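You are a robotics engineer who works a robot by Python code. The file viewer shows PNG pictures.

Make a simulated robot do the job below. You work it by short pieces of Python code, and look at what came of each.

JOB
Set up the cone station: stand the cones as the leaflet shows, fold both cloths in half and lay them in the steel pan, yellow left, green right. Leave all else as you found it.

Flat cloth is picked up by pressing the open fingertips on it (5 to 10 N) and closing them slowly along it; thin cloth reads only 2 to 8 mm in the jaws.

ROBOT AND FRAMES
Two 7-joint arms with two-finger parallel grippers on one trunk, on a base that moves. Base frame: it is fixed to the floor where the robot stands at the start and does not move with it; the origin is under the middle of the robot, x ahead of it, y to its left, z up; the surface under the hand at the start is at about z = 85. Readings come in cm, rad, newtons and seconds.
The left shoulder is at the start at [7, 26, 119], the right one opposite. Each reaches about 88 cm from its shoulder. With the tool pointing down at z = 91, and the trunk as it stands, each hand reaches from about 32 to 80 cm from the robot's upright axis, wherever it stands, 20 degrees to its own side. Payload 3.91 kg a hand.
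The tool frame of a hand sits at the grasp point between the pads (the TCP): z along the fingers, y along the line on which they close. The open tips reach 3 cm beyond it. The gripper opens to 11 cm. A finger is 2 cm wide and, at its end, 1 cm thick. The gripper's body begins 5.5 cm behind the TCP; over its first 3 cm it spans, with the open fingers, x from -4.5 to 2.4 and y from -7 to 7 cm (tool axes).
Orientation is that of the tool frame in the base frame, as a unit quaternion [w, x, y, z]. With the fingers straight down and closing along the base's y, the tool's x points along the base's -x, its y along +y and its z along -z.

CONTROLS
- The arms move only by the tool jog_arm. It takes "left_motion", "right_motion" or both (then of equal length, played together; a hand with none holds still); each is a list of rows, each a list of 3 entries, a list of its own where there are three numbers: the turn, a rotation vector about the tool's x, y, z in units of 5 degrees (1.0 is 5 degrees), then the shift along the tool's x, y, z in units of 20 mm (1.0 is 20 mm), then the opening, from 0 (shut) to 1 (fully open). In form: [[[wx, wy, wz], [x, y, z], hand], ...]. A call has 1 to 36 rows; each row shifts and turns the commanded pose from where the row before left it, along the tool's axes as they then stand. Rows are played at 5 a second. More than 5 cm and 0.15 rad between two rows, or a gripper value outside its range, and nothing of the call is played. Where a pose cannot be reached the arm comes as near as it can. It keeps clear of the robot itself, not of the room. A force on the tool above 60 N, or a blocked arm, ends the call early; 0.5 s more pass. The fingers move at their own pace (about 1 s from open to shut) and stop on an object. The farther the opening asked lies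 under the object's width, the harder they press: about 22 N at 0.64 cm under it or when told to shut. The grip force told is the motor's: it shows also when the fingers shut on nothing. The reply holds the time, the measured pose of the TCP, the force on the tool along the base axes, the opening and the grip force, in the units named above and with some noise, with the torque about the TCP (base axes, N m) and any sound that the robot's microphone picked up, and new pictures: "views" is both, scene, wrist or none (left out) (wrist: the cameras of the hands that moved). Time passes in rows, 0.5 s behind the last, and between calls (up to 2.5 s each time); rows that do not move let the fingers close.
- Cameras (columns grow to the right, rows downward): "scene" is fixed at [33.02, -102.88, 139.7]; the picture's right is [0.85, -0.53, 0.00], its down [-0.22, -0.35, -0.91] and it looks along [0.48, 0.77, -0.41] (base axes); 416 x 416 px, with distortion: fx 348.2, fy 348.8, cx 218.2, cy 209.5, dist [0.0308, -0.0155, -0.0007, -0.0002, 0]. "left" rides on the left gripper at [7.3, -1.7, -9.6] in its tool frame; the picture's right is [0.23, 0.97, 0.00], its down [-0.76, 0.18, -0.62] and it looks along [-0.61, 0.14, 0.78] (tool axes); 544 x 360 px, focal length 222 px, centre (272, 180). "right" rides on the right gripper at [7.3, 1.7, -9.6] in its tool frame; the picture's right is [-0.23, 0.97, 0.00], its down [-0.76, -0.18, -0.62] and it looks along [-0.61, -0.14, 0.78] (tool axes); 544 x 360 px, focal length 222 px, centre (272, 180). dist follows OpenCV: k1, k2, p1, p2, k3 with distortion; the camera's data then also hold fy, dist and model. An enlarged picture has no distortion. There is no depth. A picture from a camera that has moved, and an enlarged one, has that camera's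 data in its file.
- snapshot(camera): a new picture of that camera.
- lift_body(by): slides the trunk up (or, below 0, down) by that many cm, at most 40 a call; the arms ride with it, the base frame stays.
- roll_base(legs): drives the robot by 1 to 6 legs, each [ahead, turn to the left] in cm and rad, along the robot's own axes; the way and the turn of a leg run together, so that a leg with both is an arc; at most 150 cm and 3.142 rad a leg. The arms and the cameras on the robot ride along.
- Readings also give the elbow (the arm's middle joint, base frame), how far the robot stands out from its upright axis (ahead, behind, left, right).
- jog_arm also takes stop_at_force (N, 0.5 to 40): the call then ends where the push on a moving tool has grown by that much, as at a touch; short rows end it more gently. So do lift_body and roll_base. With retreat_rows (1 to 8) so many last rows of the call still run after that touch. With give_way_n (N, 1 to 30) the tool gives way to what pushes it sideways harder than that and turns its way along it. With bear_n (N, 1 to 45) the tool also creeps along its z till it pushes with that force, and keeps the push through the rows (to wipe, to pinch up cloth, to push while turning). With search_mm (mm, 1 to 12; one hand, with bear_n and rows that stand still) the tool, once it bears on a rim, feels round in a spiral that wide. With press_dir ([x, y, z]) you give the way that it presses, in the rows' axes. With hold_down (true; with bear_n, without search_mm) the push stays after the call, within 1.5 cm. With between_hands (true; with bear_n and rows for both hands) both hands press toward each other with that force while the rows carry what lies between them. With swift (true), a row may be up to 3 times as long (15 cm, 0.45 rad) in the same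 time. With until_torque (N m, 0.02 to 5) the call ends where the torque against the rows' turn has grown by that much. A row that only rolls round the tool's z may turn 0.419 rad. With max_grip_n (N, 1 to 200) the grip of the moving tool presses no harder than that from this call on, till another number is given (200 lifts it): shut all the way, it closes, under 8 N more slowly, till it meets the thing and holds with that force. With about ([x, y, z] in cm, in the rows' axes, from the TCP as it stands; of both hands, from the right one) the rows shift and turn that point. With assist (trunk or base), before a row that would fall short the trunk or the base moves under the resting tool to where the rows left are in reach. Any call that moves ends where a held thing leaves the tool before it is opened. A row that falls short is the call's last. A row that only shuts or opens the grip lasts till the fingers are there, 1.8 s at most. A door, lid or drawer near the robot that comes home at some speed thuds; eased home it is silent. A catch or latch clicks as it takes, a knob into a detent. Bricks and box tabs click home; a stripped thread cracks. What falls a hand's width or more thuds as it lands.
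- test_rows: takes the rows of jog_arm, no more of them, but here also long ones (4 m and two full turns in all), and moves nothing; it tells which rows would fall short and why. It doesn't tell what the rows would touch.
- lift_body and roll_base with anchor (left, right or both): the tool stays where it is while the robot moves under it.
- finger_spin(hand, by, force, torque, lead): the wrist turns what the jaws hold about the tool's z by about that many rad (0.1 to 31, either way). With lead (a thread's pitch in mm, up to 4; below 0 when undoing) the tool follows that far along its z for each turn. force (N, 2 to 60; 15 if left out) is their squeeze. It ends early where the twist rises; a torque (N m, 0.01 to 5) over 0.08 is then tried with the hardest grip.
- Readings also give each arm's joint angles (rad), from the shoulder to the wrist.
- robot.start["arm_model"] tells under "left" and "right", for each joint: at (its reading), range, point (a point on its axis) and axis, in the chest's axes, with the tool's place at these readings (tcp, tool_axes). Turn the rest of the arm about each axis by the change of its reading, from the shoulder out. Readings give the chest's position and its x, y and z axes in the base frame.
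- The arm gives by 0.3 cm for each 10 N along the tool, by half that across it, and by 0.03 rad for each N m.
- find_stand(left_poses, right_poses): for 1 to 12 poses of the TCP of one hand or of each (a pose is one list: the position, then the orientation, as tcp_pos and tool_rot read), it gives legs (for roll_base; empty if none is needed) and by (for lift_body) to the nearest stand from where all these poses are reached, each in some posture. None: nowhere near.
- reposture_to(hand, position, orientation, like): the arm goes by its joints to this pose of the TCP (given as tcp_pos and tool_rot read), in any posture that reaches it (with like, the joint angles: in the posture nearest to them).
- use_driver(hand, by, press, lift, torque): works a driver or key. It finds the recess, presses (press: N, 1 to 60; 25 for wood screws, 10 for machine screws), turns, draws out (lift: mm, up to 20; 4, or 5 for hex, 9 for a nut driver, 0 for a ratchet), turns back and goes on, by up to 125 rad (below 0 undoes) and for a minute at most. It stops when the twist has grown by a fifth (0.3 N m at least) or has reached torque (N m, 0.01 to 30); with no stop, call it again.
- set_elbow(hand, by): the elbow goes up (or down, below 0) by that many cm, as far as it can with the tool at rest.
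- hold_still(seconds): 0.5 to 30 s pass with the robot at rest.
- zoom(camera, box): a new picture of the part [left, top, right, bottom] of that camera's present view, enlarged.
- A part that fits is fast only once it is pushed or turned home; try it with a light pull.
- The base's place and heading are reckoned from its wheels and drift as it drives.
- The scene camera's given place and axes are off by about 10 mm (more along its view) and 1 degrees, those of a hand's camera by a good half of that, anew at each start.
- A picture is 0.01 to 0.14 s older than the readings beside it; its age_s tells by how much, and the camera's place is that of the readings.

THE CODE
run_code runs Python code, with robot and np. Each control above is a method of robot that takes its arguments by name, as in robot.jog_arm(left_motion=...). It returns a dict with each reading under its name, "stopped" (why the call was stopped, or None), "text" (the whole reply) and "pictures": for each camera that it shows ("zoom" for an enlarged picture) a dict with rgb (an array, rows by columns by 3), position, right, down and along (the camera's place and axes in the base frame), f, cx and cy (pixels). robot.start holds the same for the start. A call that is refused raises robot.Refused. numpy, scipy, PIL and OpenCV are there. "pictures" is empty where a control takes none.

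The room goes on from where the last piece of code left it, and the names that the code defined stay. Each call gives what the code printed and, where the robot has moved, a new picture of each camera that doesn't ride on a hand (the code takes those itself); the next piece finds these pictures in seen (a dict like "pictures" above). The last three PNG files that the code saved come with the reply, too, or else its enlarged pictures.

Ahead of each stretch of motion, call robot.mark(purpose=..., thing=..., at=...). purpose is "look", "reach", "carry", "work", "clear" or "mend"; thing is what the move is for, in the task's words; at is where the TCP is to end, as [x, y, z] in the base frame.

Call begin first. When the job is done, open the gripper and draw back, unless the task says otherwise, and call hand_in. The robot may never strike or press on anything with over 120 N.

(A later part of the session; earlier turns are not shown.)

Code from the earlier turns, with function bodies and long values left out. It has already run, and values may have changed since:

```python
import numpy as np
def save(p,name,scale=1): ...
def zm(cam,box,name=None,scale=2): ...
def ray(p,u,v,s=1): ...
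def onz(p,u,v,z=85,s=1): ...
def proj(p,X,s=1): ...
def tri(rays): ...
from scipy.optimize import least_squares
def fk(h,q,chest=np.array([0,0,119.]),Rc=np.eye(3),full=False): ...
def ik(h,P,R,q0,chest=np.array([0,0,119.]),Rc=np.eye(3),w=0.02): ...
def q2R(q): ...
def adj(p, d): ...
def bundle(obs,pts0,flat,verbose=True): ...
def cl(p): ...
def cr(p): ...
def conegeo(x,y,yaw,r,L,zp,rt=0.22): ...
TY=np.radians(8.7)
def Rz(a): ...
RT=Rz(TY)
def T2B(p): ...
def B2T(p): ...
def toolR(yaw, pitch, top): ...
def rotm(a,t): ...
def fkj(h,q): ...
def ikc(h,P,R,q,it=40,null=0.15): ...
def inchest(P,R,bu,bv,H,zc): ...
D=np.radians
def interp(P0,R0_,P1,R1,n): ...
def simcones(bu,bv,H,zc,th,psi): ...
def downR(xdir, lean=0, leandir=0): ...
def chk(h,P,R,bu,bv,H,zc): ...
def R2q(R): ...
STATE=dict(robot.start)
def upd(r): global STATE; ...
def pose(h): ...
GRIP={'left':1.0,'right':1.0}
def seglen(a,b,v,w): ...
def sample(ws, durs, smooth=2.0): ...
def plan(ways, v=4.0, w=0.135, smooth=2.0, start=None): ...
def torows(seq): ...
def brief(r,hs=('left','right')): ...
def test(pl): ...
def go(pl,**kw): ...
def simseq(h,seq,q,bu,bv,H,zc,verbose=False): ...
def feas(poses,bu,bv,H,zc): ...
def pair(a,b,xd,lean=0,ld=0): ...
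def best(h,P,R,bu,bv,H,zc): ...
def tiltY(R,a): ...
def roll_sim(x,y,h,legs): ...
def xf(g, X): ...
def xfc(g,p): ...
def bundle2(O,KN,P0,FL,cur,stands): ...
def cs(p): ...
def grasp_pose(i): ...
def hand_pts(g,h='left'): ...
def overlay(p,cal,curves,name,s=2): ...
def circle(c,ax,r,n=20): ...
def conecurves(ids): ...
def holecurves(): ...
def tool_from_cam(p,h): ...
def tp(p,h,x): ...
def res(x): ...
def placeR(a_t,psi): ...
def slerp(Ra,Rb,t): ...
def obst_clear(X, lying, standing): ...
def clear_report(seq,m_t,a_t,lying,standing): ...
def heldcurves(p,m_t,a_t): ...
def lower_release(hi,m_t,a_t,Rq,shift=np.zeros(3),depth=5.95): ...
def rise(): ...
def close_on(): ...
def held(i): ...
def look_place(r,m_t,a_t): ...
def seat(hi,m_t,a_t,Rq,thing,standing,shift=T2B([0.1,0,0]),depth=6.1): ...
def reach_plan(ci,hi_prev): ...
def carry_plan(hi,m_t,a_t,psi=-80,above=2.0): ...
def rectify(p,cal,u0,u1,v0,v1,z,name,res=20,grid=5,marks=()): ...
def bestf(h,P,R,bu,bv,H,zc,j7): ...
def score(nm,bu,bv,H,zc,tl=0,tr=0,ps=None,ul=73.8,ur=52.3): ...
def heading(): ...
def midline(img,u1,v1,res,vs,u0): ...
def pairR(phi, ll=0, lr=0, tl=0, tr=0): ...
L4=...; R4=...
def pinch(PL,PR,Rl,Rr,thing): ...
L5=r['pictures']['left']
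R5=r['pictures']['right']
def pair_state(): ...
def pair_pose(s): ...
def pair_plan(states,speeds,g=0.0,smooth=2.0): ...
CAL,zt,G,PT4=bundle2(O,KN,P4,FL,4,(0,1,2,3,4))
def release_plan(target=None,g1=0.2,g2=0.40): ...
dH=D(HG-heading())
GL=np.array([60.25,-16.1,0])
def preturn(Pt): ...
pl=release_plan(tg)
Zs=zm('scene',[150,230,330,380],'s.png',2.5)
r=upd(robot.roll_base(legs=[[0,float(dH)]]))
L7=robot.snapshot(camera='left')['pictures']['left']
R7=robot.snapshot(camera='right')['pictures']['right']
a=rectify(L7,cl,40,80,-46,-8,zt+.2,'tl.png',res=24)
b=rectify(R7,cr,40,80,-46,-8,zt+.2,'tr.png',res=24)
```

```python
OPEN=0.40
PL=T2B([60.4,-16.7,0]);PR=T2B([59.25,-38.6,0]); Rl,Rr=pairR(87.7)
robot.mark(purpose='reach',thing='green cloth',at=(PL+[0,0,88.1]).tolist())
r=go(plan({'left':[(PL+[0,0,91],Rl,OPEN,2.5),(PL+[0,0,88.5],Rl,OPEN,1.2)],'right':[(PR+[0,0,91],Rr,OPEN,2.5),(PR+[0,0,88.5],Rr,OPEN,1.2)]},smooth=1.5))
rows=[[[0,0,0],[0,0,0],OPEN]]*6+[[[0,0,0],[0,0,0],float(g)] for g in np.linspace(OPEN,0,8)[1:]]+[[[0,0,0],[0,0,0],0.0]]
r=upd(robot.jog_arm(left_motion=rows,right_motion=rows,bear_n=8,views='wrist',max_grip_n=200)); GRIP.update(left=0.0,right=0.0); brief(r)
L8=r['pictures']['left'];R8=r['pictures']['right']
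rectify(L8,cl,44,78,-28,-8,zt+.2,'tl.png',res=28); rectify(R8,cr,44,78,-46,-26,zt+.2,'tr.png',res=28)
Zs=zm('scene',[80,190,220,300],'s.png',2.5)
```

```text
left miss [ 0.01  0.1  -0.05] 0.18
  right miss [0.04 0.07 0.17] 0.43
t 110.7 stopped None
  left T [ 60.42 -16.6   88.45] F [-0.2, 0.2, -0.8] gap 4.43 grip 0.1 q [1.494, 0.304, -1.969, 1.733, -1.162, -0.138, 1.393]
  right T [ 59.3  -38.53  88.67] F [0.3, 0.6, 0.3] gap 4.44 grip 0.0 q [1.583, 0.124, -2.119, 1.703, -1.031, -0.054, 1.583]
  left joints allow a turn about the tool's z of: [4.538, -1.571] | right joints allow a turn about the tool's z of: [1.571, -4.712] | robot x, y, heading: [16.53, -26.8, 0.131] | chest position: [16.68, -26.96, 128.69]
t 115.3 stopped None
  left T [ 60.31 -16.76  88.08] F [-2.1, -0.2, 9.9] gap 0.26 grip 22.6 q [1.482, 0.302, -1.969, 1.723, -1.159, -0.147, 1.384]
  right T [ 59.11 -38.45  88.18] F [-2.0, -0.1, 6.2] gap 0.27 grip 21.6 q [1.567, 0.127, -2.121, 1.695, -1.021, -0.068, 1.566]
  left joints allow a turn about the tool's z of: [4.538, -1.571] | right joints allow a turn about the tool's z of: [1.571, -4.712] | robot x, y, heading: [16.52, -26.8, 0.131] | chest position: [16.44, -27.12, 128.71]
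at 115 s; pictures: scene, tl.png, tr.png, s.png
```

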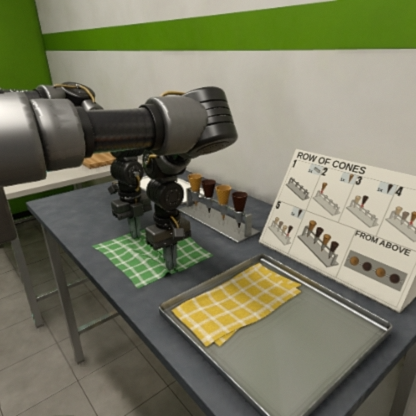

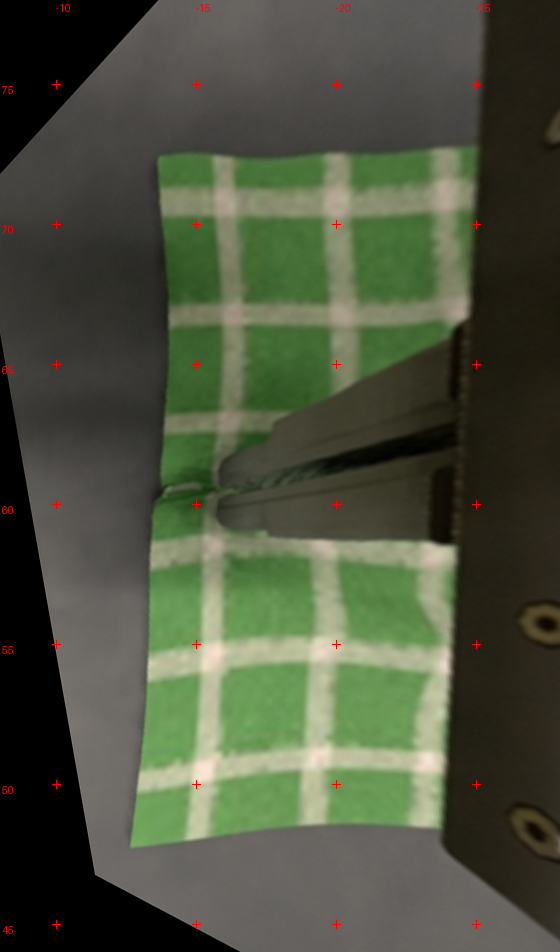

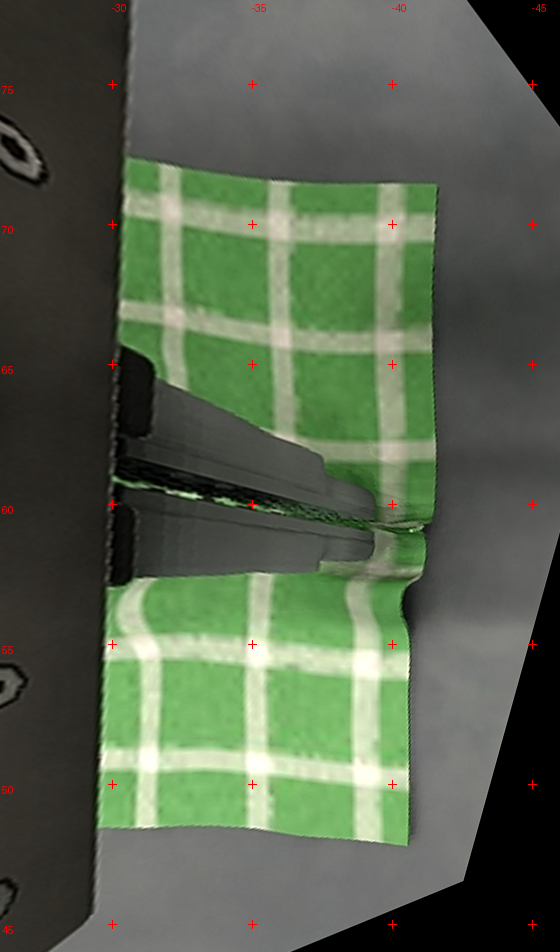

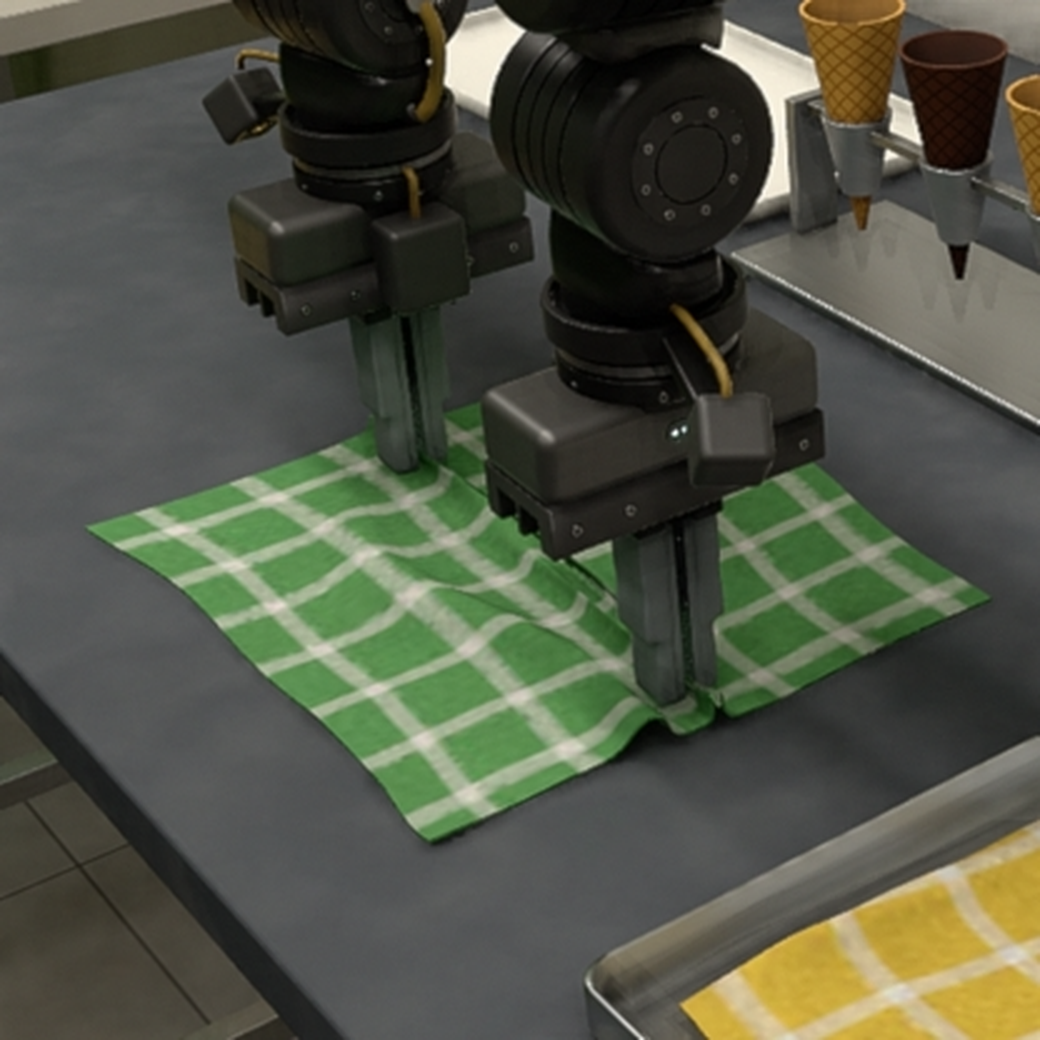

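```python
C,phi,sep=pair_state(); print(C,phi,sep); SEPG=sep
s0=[*C,phi,sep,0,0,0,0]; s1=[C[0],C[1],97.8,phi,sep,0,0,0,0]; sC=[66.5,-26.8,102.0,58,sep,0,0,3,-3]
pl=pair_plan([s0,s1,sC],[2.0,2.2]); t=test(pl)
if 'every row' in t['text']:
    robot.mark(purpose='work',thing='green cloth',at=pl['left'][-1][0].tolist())
    r=go(pl,views='wrist')
    save(r['pictures']['left'],'l.png',2); save(r['pictures']['right'],'r.png',2)
    Zs=zm('scene',[110,150,240,280],'s.png',2.5)
```

```text
[ 59.72 -27.6   85.13] 86.8382193302436 21.693351134483212
15 rows: every row is in reach
  left miss [ 0.3   0.1  -0.32] 0.08
  right miss [ 0.16 -0.1  -0.4 ] 0.43
t 118.8 stopped None
  left T [ 72.48 -17.68 104.68] F [0.1, -1.8, -0.4] gap 0.27 grip 21.8 q [1.869, 0.138, -2.096, 1.372, -1.189, 0.344, 0.686]
  right T [ 60.82 -36.26 104.6 ] F [0.4, 2.1, 0.6] gap 0.27 grip 22.0 q [1.833, 0.166, -1.873, 1.813, -1.223, 0.162, 2.185]
  left joints allow a turn about the tool's z of: [3.84, -2.443] | right joints allow a turn about the tool's z of: [0.873, -5.411] | robot x, y, heading: [16.53, -26.8, 0.131] | chest position: [16.8, -27.0, 128.83]
at 119 s; pictures: scene, l.png, r.png, s.png
```

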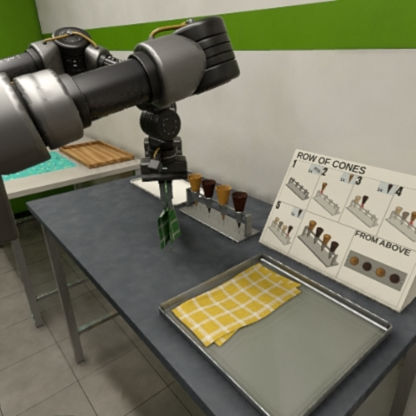

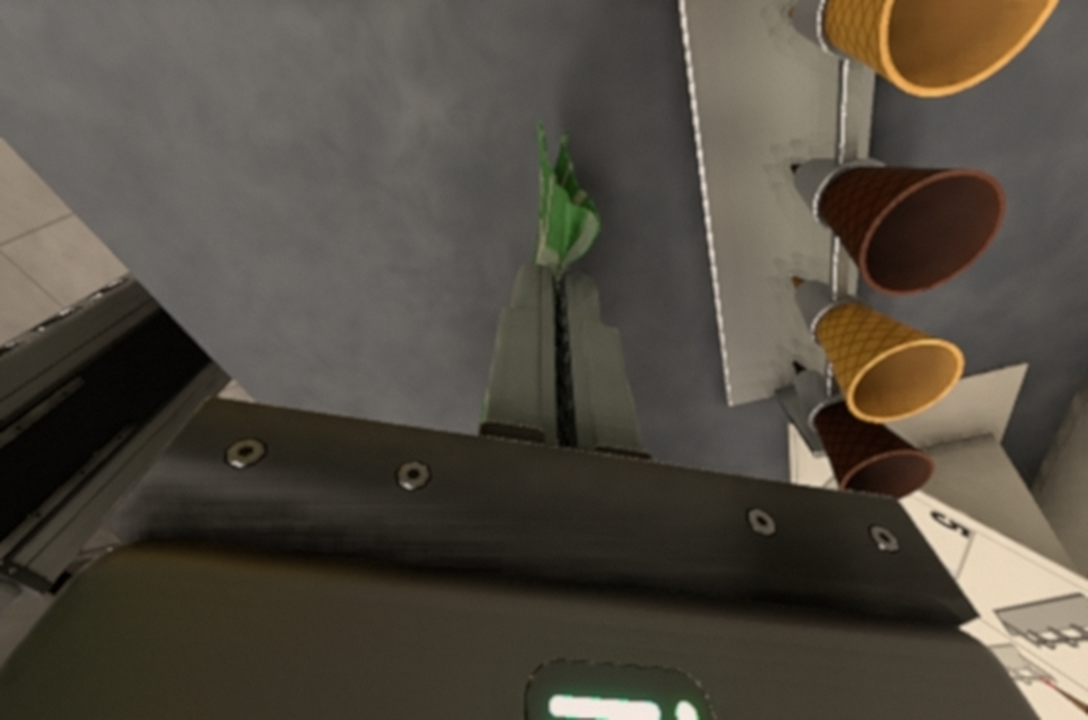

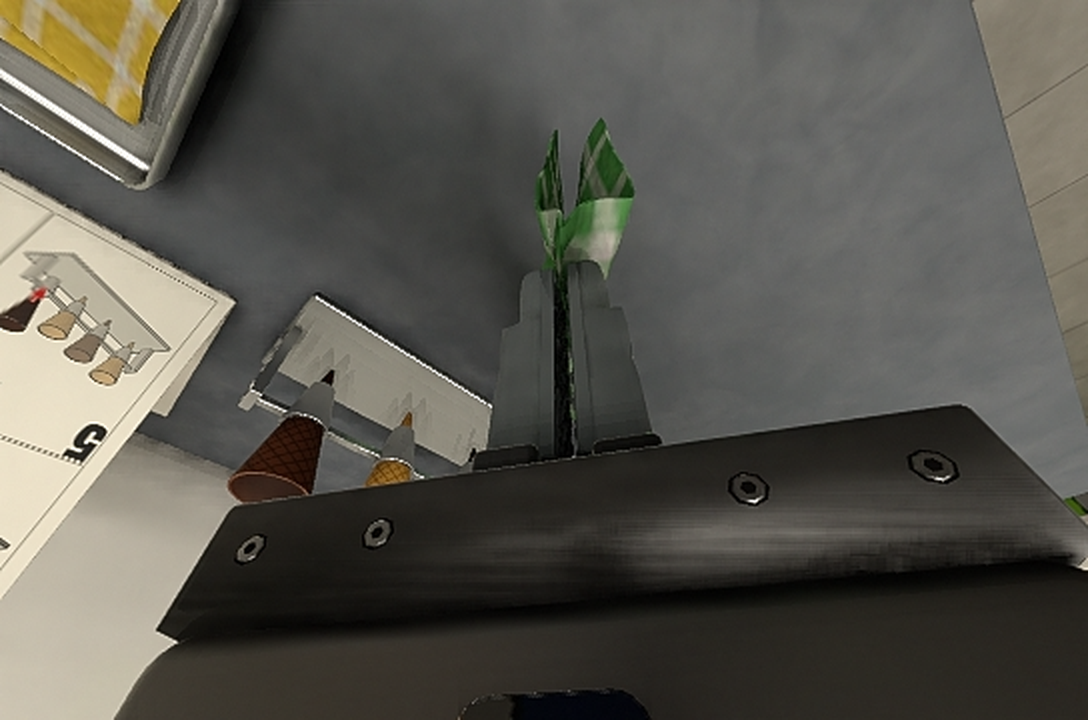

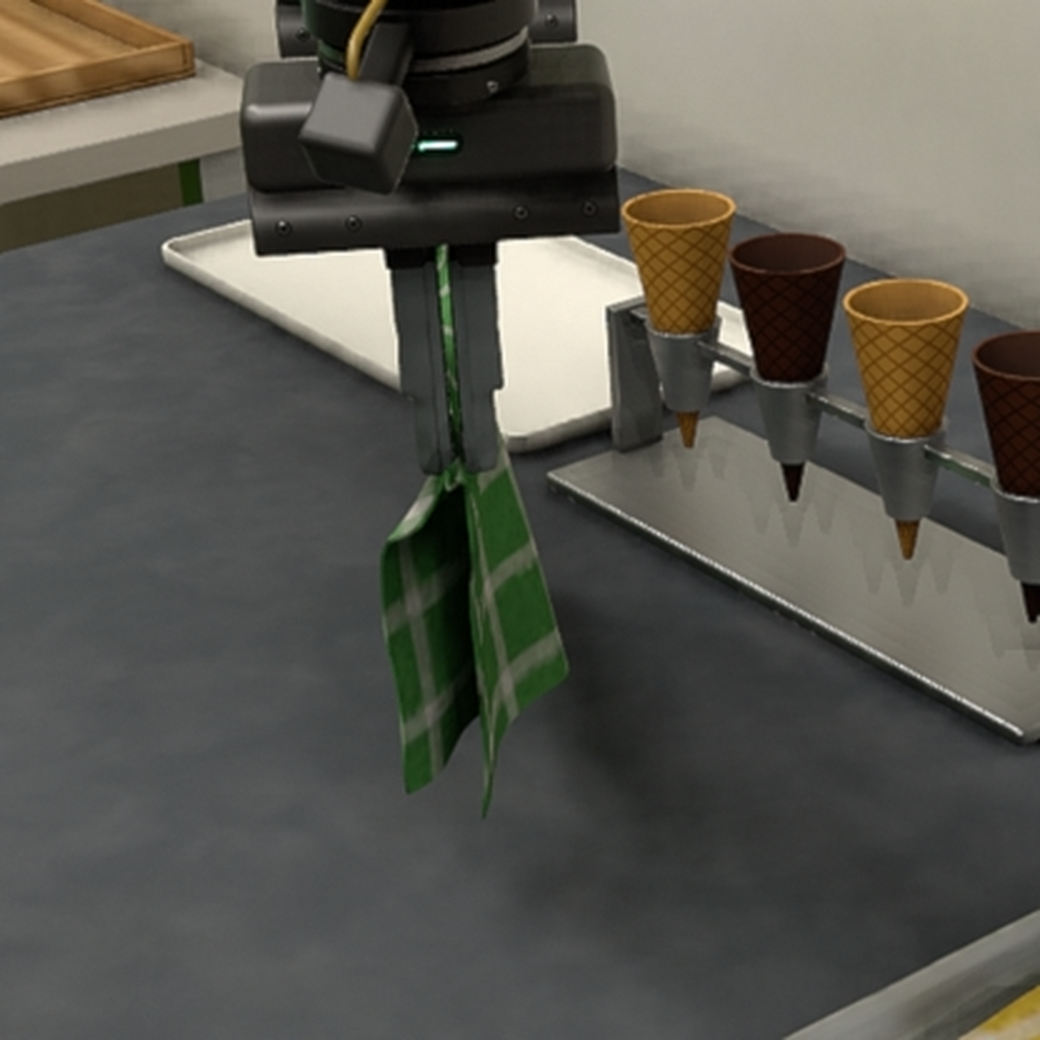

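```python
for a_,b_ in (((485,817),(556,129)),((409,794),(602,118))):
    X,e=tri([ray(cs(Zs),*a_,2.5),ray(cr(r['pictures']['right']),*b_,2)]); print(B2T(X),e)
print(pair_state())
for st_ in ((17.3,-36.8,-53),(17,-37.5,-52),(17.5,-38,-50)):
    o=[]
    for s in ([63.4,-87,100.5,0,21.6,20,6,7,-7],[63.4,-80,93,0,21.6,21,11,7,-7],[63.4,-72,86.5,0,21.6,21,14,5,-7],[63.4,-70,96,0,21.6,21,12,5,-7]):
        A,B=pair_pose(s); o.append((round(float(best('left',B2T(A[0]),RT.T@A[1],*st_,129)[0]),2),round(float(best('right',B2T(B[0]),RT.T@B[1],*st_,129)[0]),2)))
    print(st_,o)
```

```text
[ 59.77 -37.34  89.31] [0.01, 0.01]
[ 57.63 -36.35  90.64] [0.08, 0.08]
(array([ 66.73, -26.84, 101.64]), np.float64(57.89236042570356), np.float64(21.96233697851444))
(17.3, -36.8, -53) [(0.37, 0.25), (0.44, 0.22), (0.52, 0.15), (0.4, 0.12)]
(17, -37.5, -52) [(0.37, 0.25), (0.44, 0.22), (0.52, 0.15), (0.4, 0.12)]
(17.5, -38, -50) [(0.36, 0.26), (0.44, 0.22), (0.52, 0.15), (0.41, 0.16)]
at 119 s; pictures: none, as the robot has not moved
```

```python
robot.mark(purpose='carry',thing='green cloth',at=T2B([74,-71,89.4]).tolist())
x0=STATE['robot x, y, heading']; tg=np.r_[T2B([17.0,-37.0,0])[:2],D(-52)+TY]
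so=least_squares(lambda z:(roll_sim(*x0,[[0,z[0]],[z[1],z[2]]])-tg)*[1,1,50],[-1.0,9,0.1]); print(so.x)
r=upd(robot.roll_base(legs=[[0,float(so.x[0])],[float(so.x[1]),float(so.x[2])]])); brief(r); print(heading(),pair_state())
L9=robot.snapshot(camera='left')['pictures']['left']; R9=robot.snapshot(camera='right')['pictures']['right']
rectify(R9,cr,42,86,-94,-46,86.95,'pan.png',res=20); rectify(L9,cl,42,86,-94,-46,86.95,'pan2.png',res=20); save(R9,'r.png',2)
```

```text
[-1.15  9.32  0.26]
t 124.1 stopped None
  left T [ 64.86 -76.03 104.6 ] F [-1.2, -1.4, -0.3] gap 0.28 grip 21.6 q [1.869, 0.14, -2.094, 1.372, -1.19, 0.344, 0.682]
  right T [ 43.41 -78.92 104.54] F [1.7, -0.3, 0.9] gap 0.28 grip 22.2 q [1.833, 0.159, -1.873, 1.812, -1.229, 0.161, 2.187]
  robot x, y, heading: [23.13, -34.26, -0.745] | chest position: [22.95, -34.3, 128.74]
-51.38535573724633 (array([ 54.26, -77.47, 101.57]), np.float64(7.757673110176449), np.float64(21.672406000291797))
at 124 s; pictures: scene, pan.png, pan2.png, r.png
```

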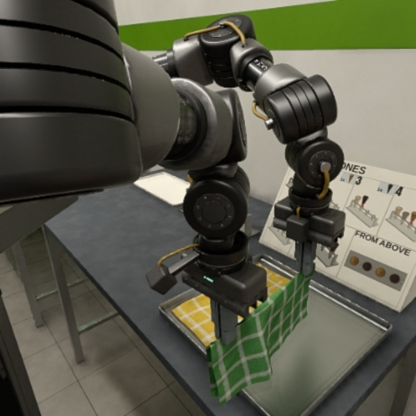

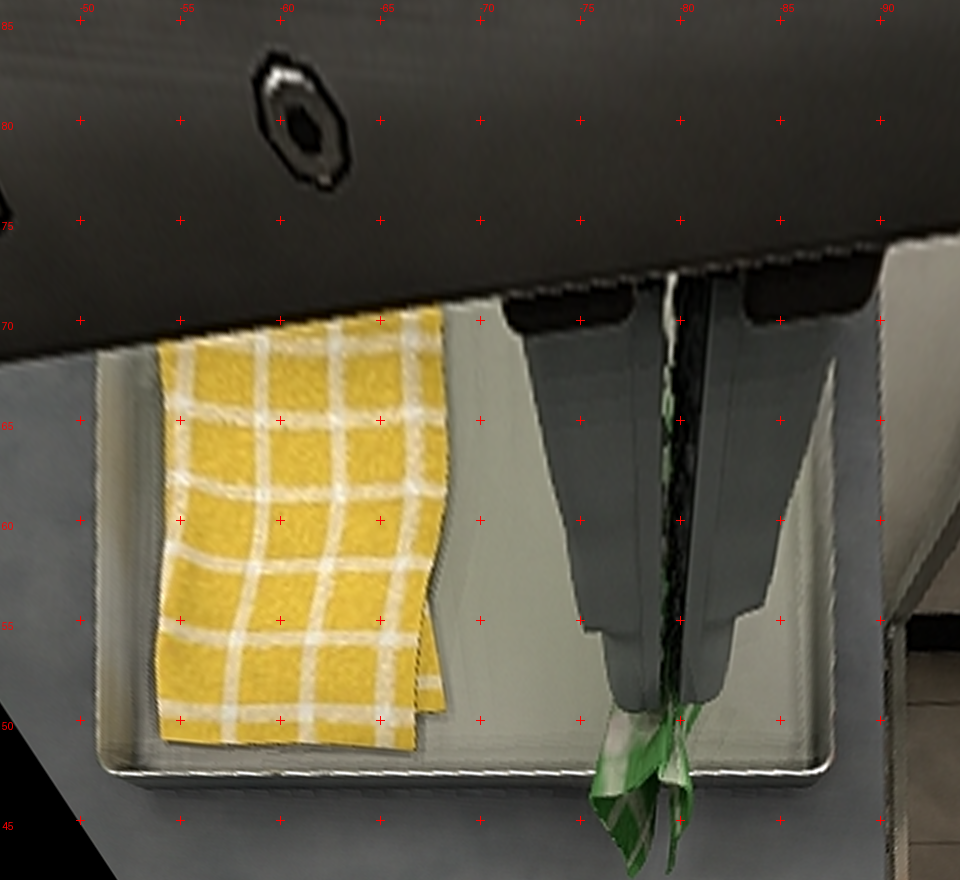

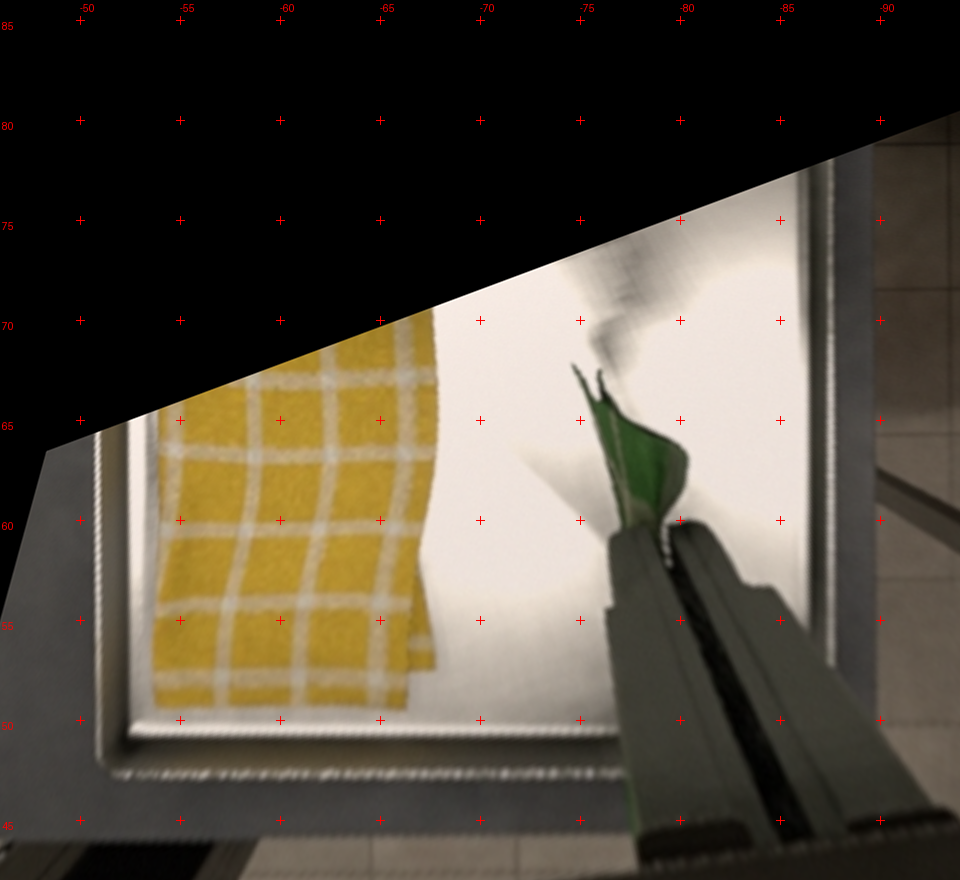

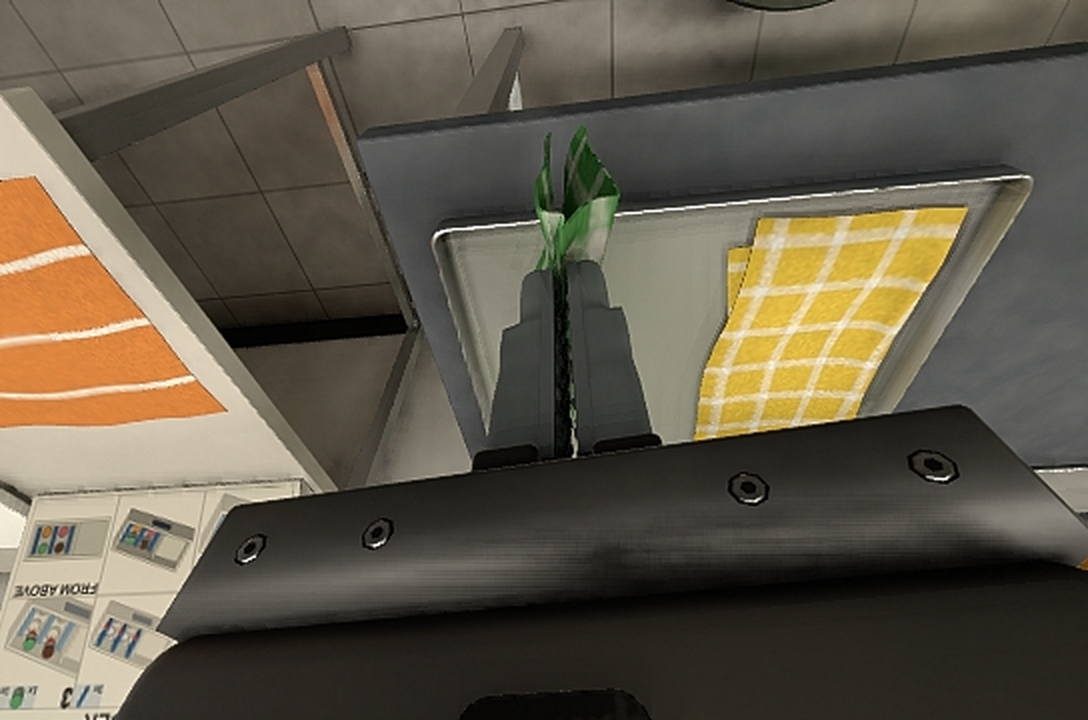

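```python
C,phi,sep0=pair_state(); sep=21.45; U=64.0; PH=0.0
S=[[*C,phi,sep0,0,0,3,-3],[U-1,-85,101.0,1,sep,16,4,6,-6],[U,-86.7,99.8,PH,sep,18,5,7,-7],[U,-86.3,98.0,PH,sep,19,6,7,-7],[U,-83,96.6,PH,sep,20,8,7,-7],[U,-79,93.4,PH,sep,20,10,7,-7],[U,-75,89.3,PH,sep,21,13,6,-7],[U,-72.7,86.9,PH,sep,21,14,5,-7],[U,-71.5,86.4,PH,sep,21,14,5,-7]]
pl=pair_plan(S,[2.2,1.0,0.8,1.3,1.5,1.5,1.3,0.9]); t=test(pl)
if 'every row' in t['text']:
    robot.mark(purpose='carry',thing='green cloth',at=pl['left'][-1][0].tolist())
    r=go(pl,views='wrist')
    save(r['pictures']['left'],'l.png',2); save(r['pictures']['right'],'r.png',2)
    Zs=zm('scene',[170,240,400,416],'s.png',2.5)
```

```text
27 rows: every row is in reach
  left miss [-0.06 -0.09 -0.07] 0.52
  right miss [-0.23  0.01 -0.01] 0.35
t 131.8 stopped None
  left T [ 74.39 -70.51  89.12] F [-1.8, 0.0, -0.3] gap 0.28 grip 21.7 q [1.559, 0.546, -2.142, 1.546, -0.674, -0.201, 0.309]
  right T [ 52.69 -70.73  89.28] F [0.3, 0.2, -0.3] gap 0.28 grip 21.8 q [1.525, -0.286, -2.058, 1.412, -1.185, -0.227, 2.384]
  left joints allow a turn about the tool's z of: [3.491, -2.967] | right joints allow a turn about the tool's z of: [0.698, -5.585] | robot x, y, heading: [23.12, -34.25, -0.745] | chest position: [22.81, -34.4, 128.99]
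at 132 s; pictures: scene, l.png, r.png, s.png
```

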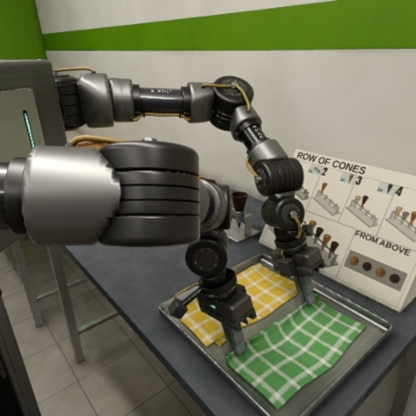

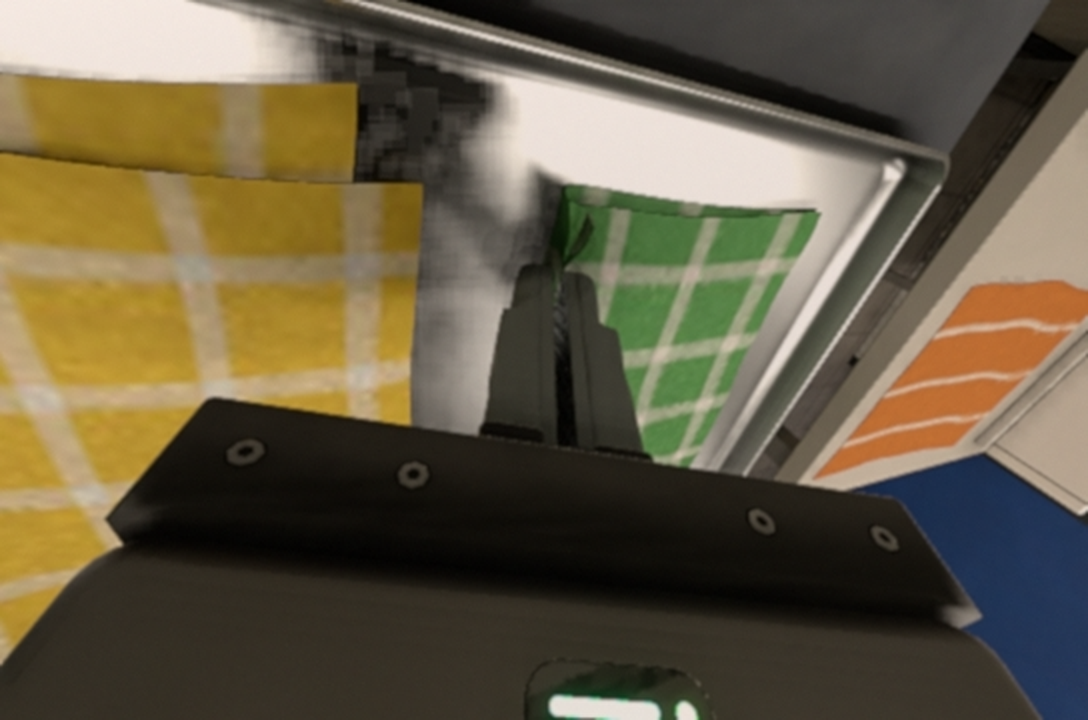

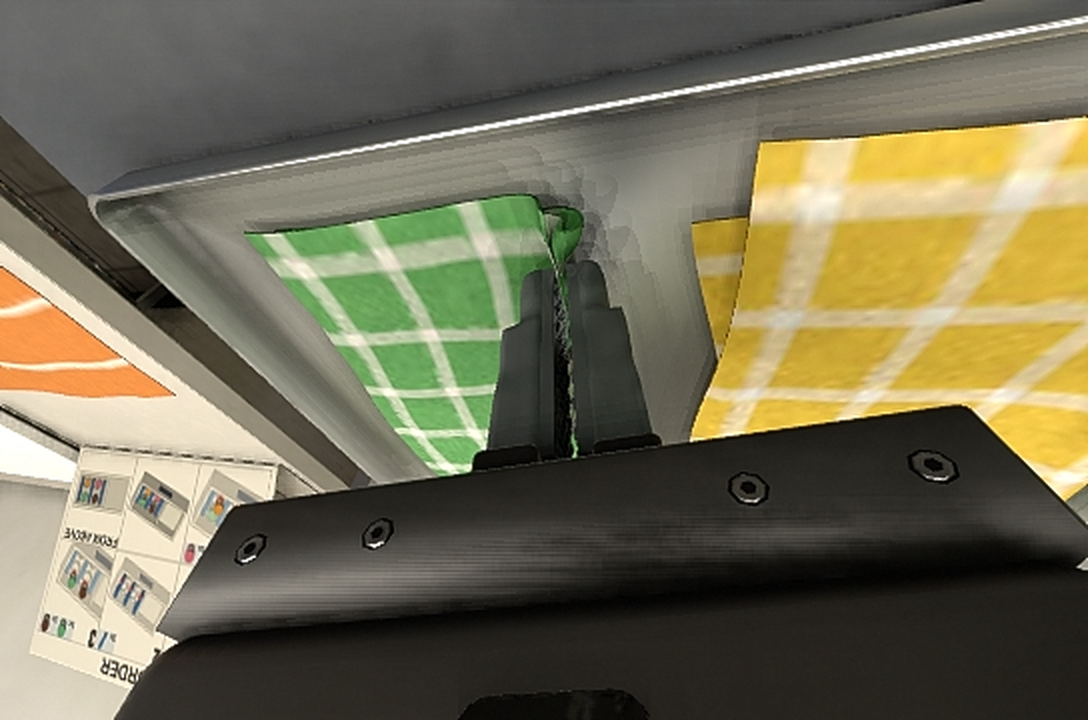

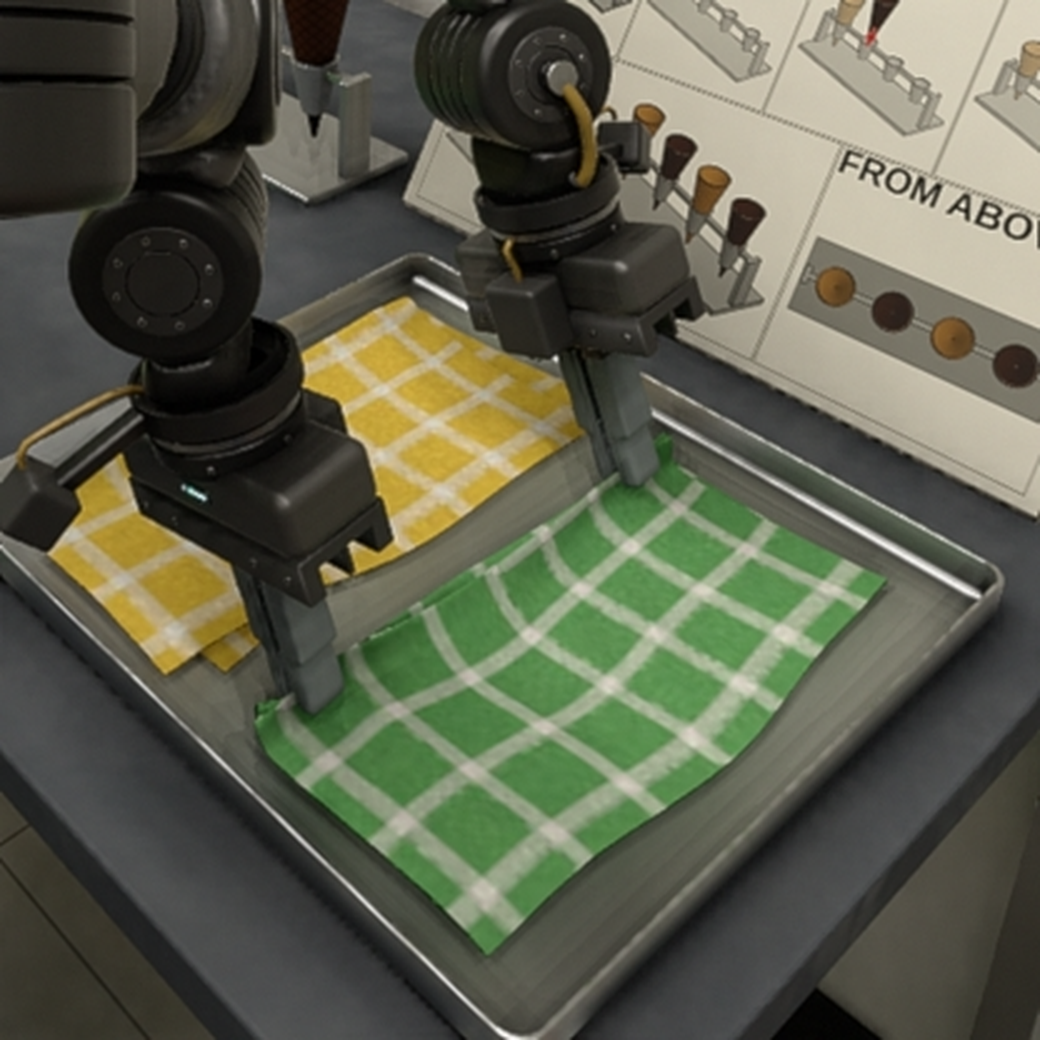

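```python
A,B=pair_pose([57,-66,102,12,24,6,2,3,-3])
pl=release_plan({'left':A,'right':B},g2=0.5)
for h in pl:
    n=len(pl[h])
    pl[h]=[(P,R,g if k<n-6 else float(np.interp(k,[n-7,n-1],[g,1.0]))) for k,(P,R,g) in enumerate(pl[h])]
    print(h,[(round(float((hand_pts(g,h)@R.T+P)[:,2].min()),1),round(g,2)) for P,R,g in pl[h]])
t=test(pl)
if 'every row' in t['text']:
    robot.mark(purpose='clear',thing='green cloth',at=A[0].tolist())
    r=go(pl,views='wrist')
    save(r['pictures']['left'],'l.png',2); save(r['pictures']['right'],'r.png',2)
    Zs=zm('scene',[150,230,400,416],'s.png',2.5)
```

```text
left [(85.9, 0.0), (85.5, 0.2), (85.7, 0.22), (86.4, 0.23), (87.3, 0.33), (88.7, 0.49), (90.8, 0.58), (93.2, 0.67), (95.8, 0.75), (98.5, 0.83), (100.5, 0.92), (101.3, 1.0)]
right [(86.0, 0.0), (85.8, 0.2), (86.0, 0.22), (86.7, 0.23), (87.8, 0.33), (89.3, 0.49), (91.5, 0.58), (93.9, 0.67), (96.4, 0.75), (99.1, 0.83), (101.0, 0.92), (101.7, 1.0)]
11 rows: every row is in reach
  left miss [0.1  0.02 0.19] 0.1
  right miss [-0.05  0.13 -0.  ] 0.28
t 135.1 stopped None
  left T [ 68.63 -63.23 105.17] F [-0.5, 0.0, -0.5] gap 11.0 grip 0.1 q [1.934, 0.552, -2.061, 1.927, -1.164, 0.077, 0.876]
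  right T [ 45.06 -68.29 104.99] F [-0.4, -0.3, -0.2] gap 10.98 grip 0.0 q [1.845, -0.056, -1.808, 1.908, -1.237, 0.108, 2.429]
  left joints allow a turn about the tool's z of: [3.84, -2.094] | right joints allow a turn about the tool's z of: [0.524, -5.585] | robot x, y, heading: [23.12, -34.25, -0.745] | chest position: [22.82, -34.41, 128.98]
at 135 s; pictures: scene, l.png, r.png, s.png
```

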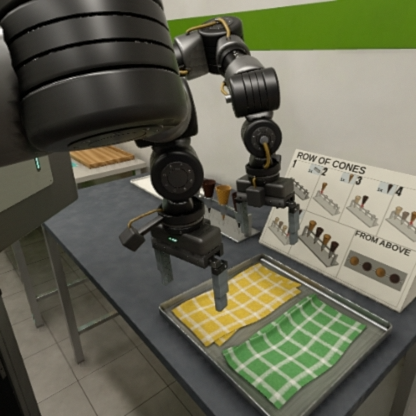

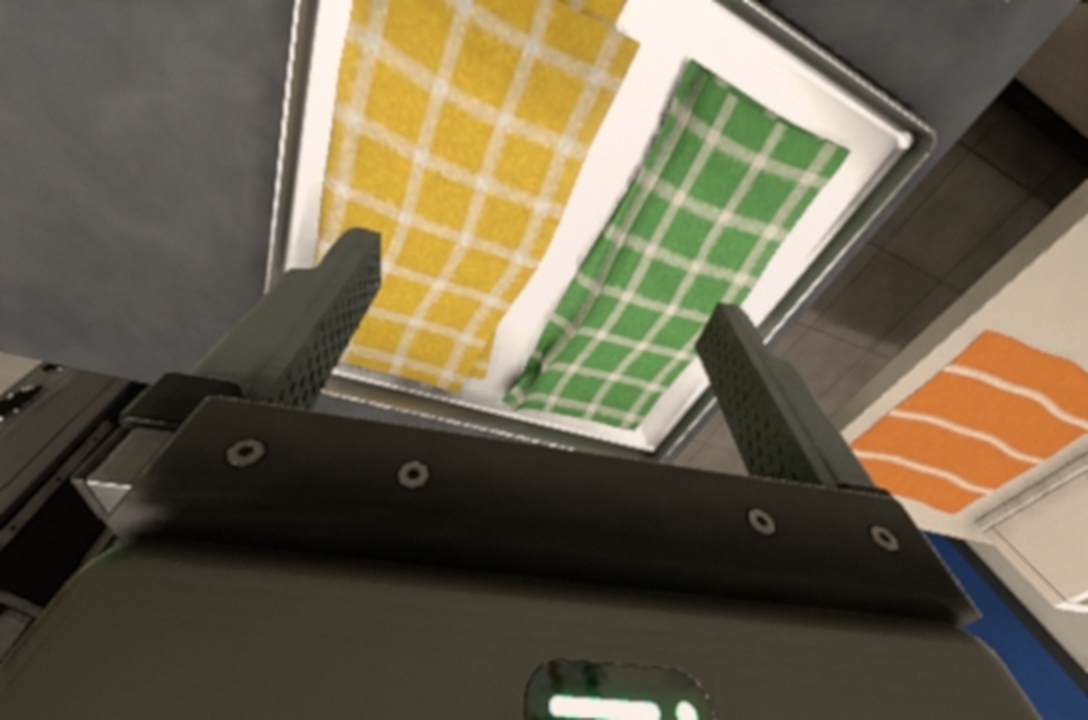

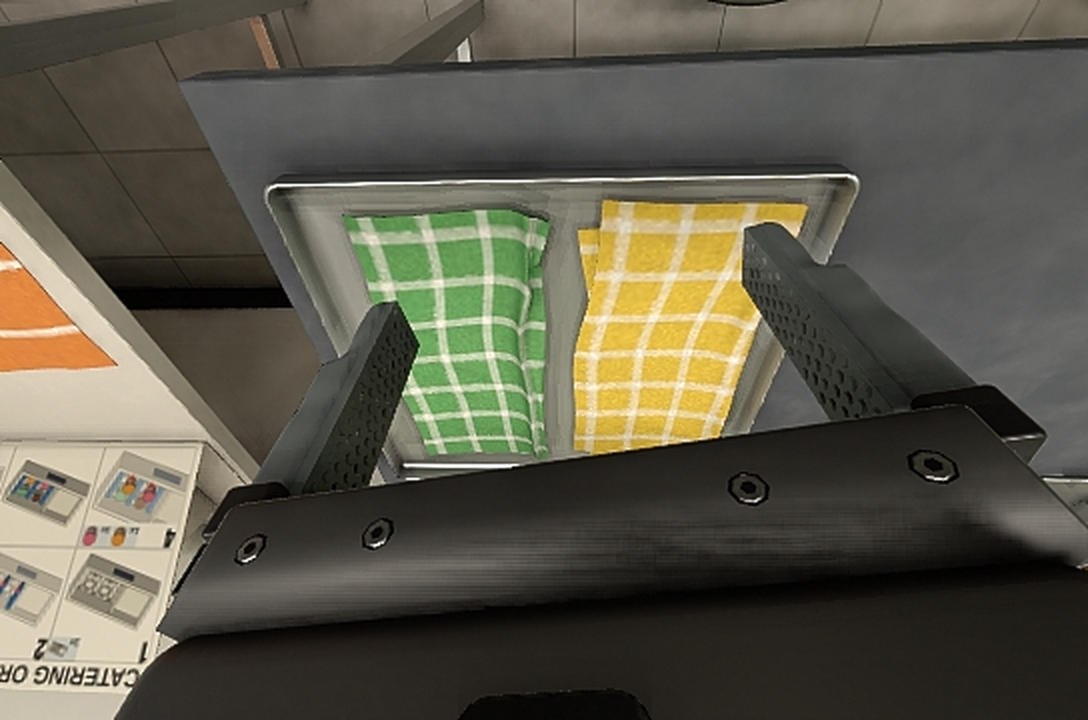

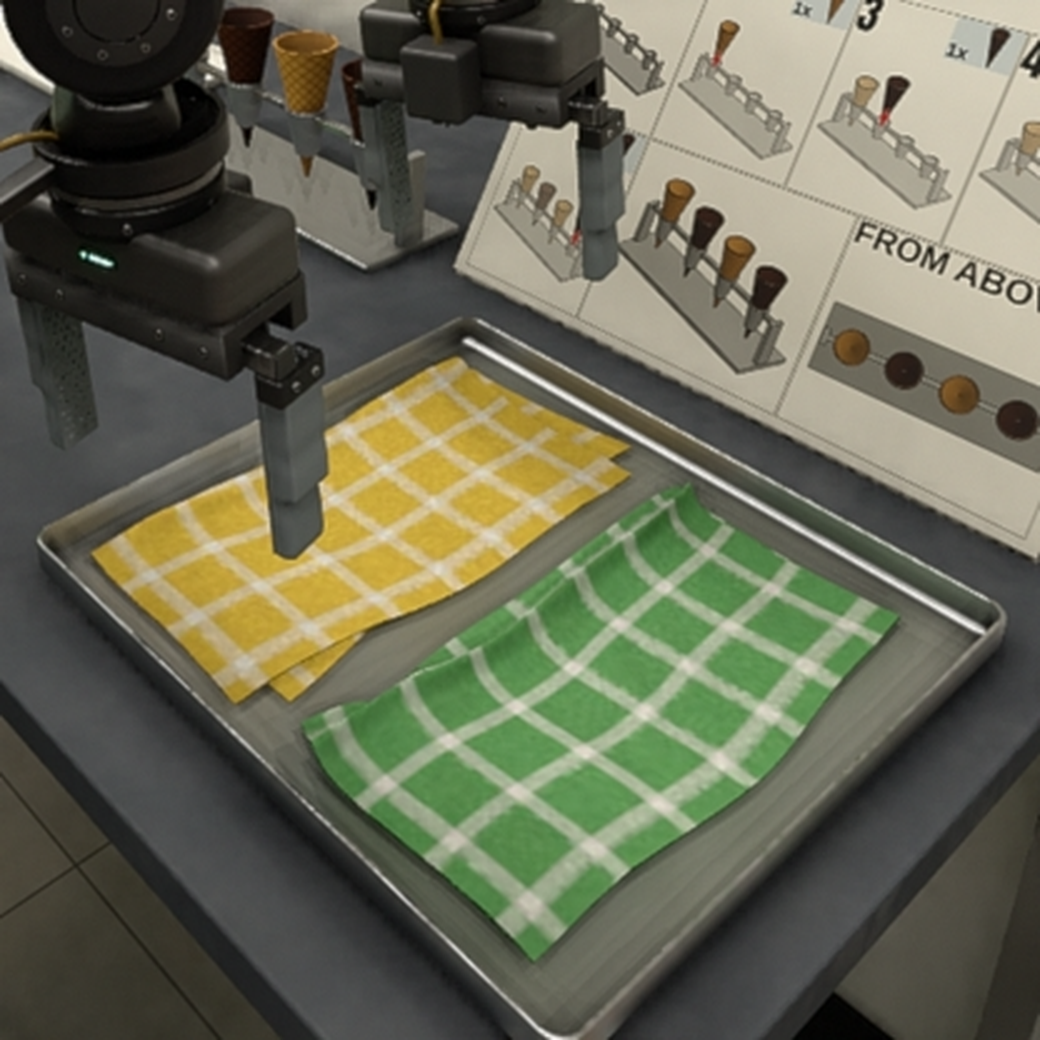

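```python
Ra=zm('right',[160,90,300,183],'ra.png',2)
Lb_=zm('left',[290,15,440,114],'lb.png',2)
Sg=zm('scene',[215,325,305,415],'sg.png',2.5)
```

```text
at 135 s; pictures: ra.png, lb.png, sg.png
```

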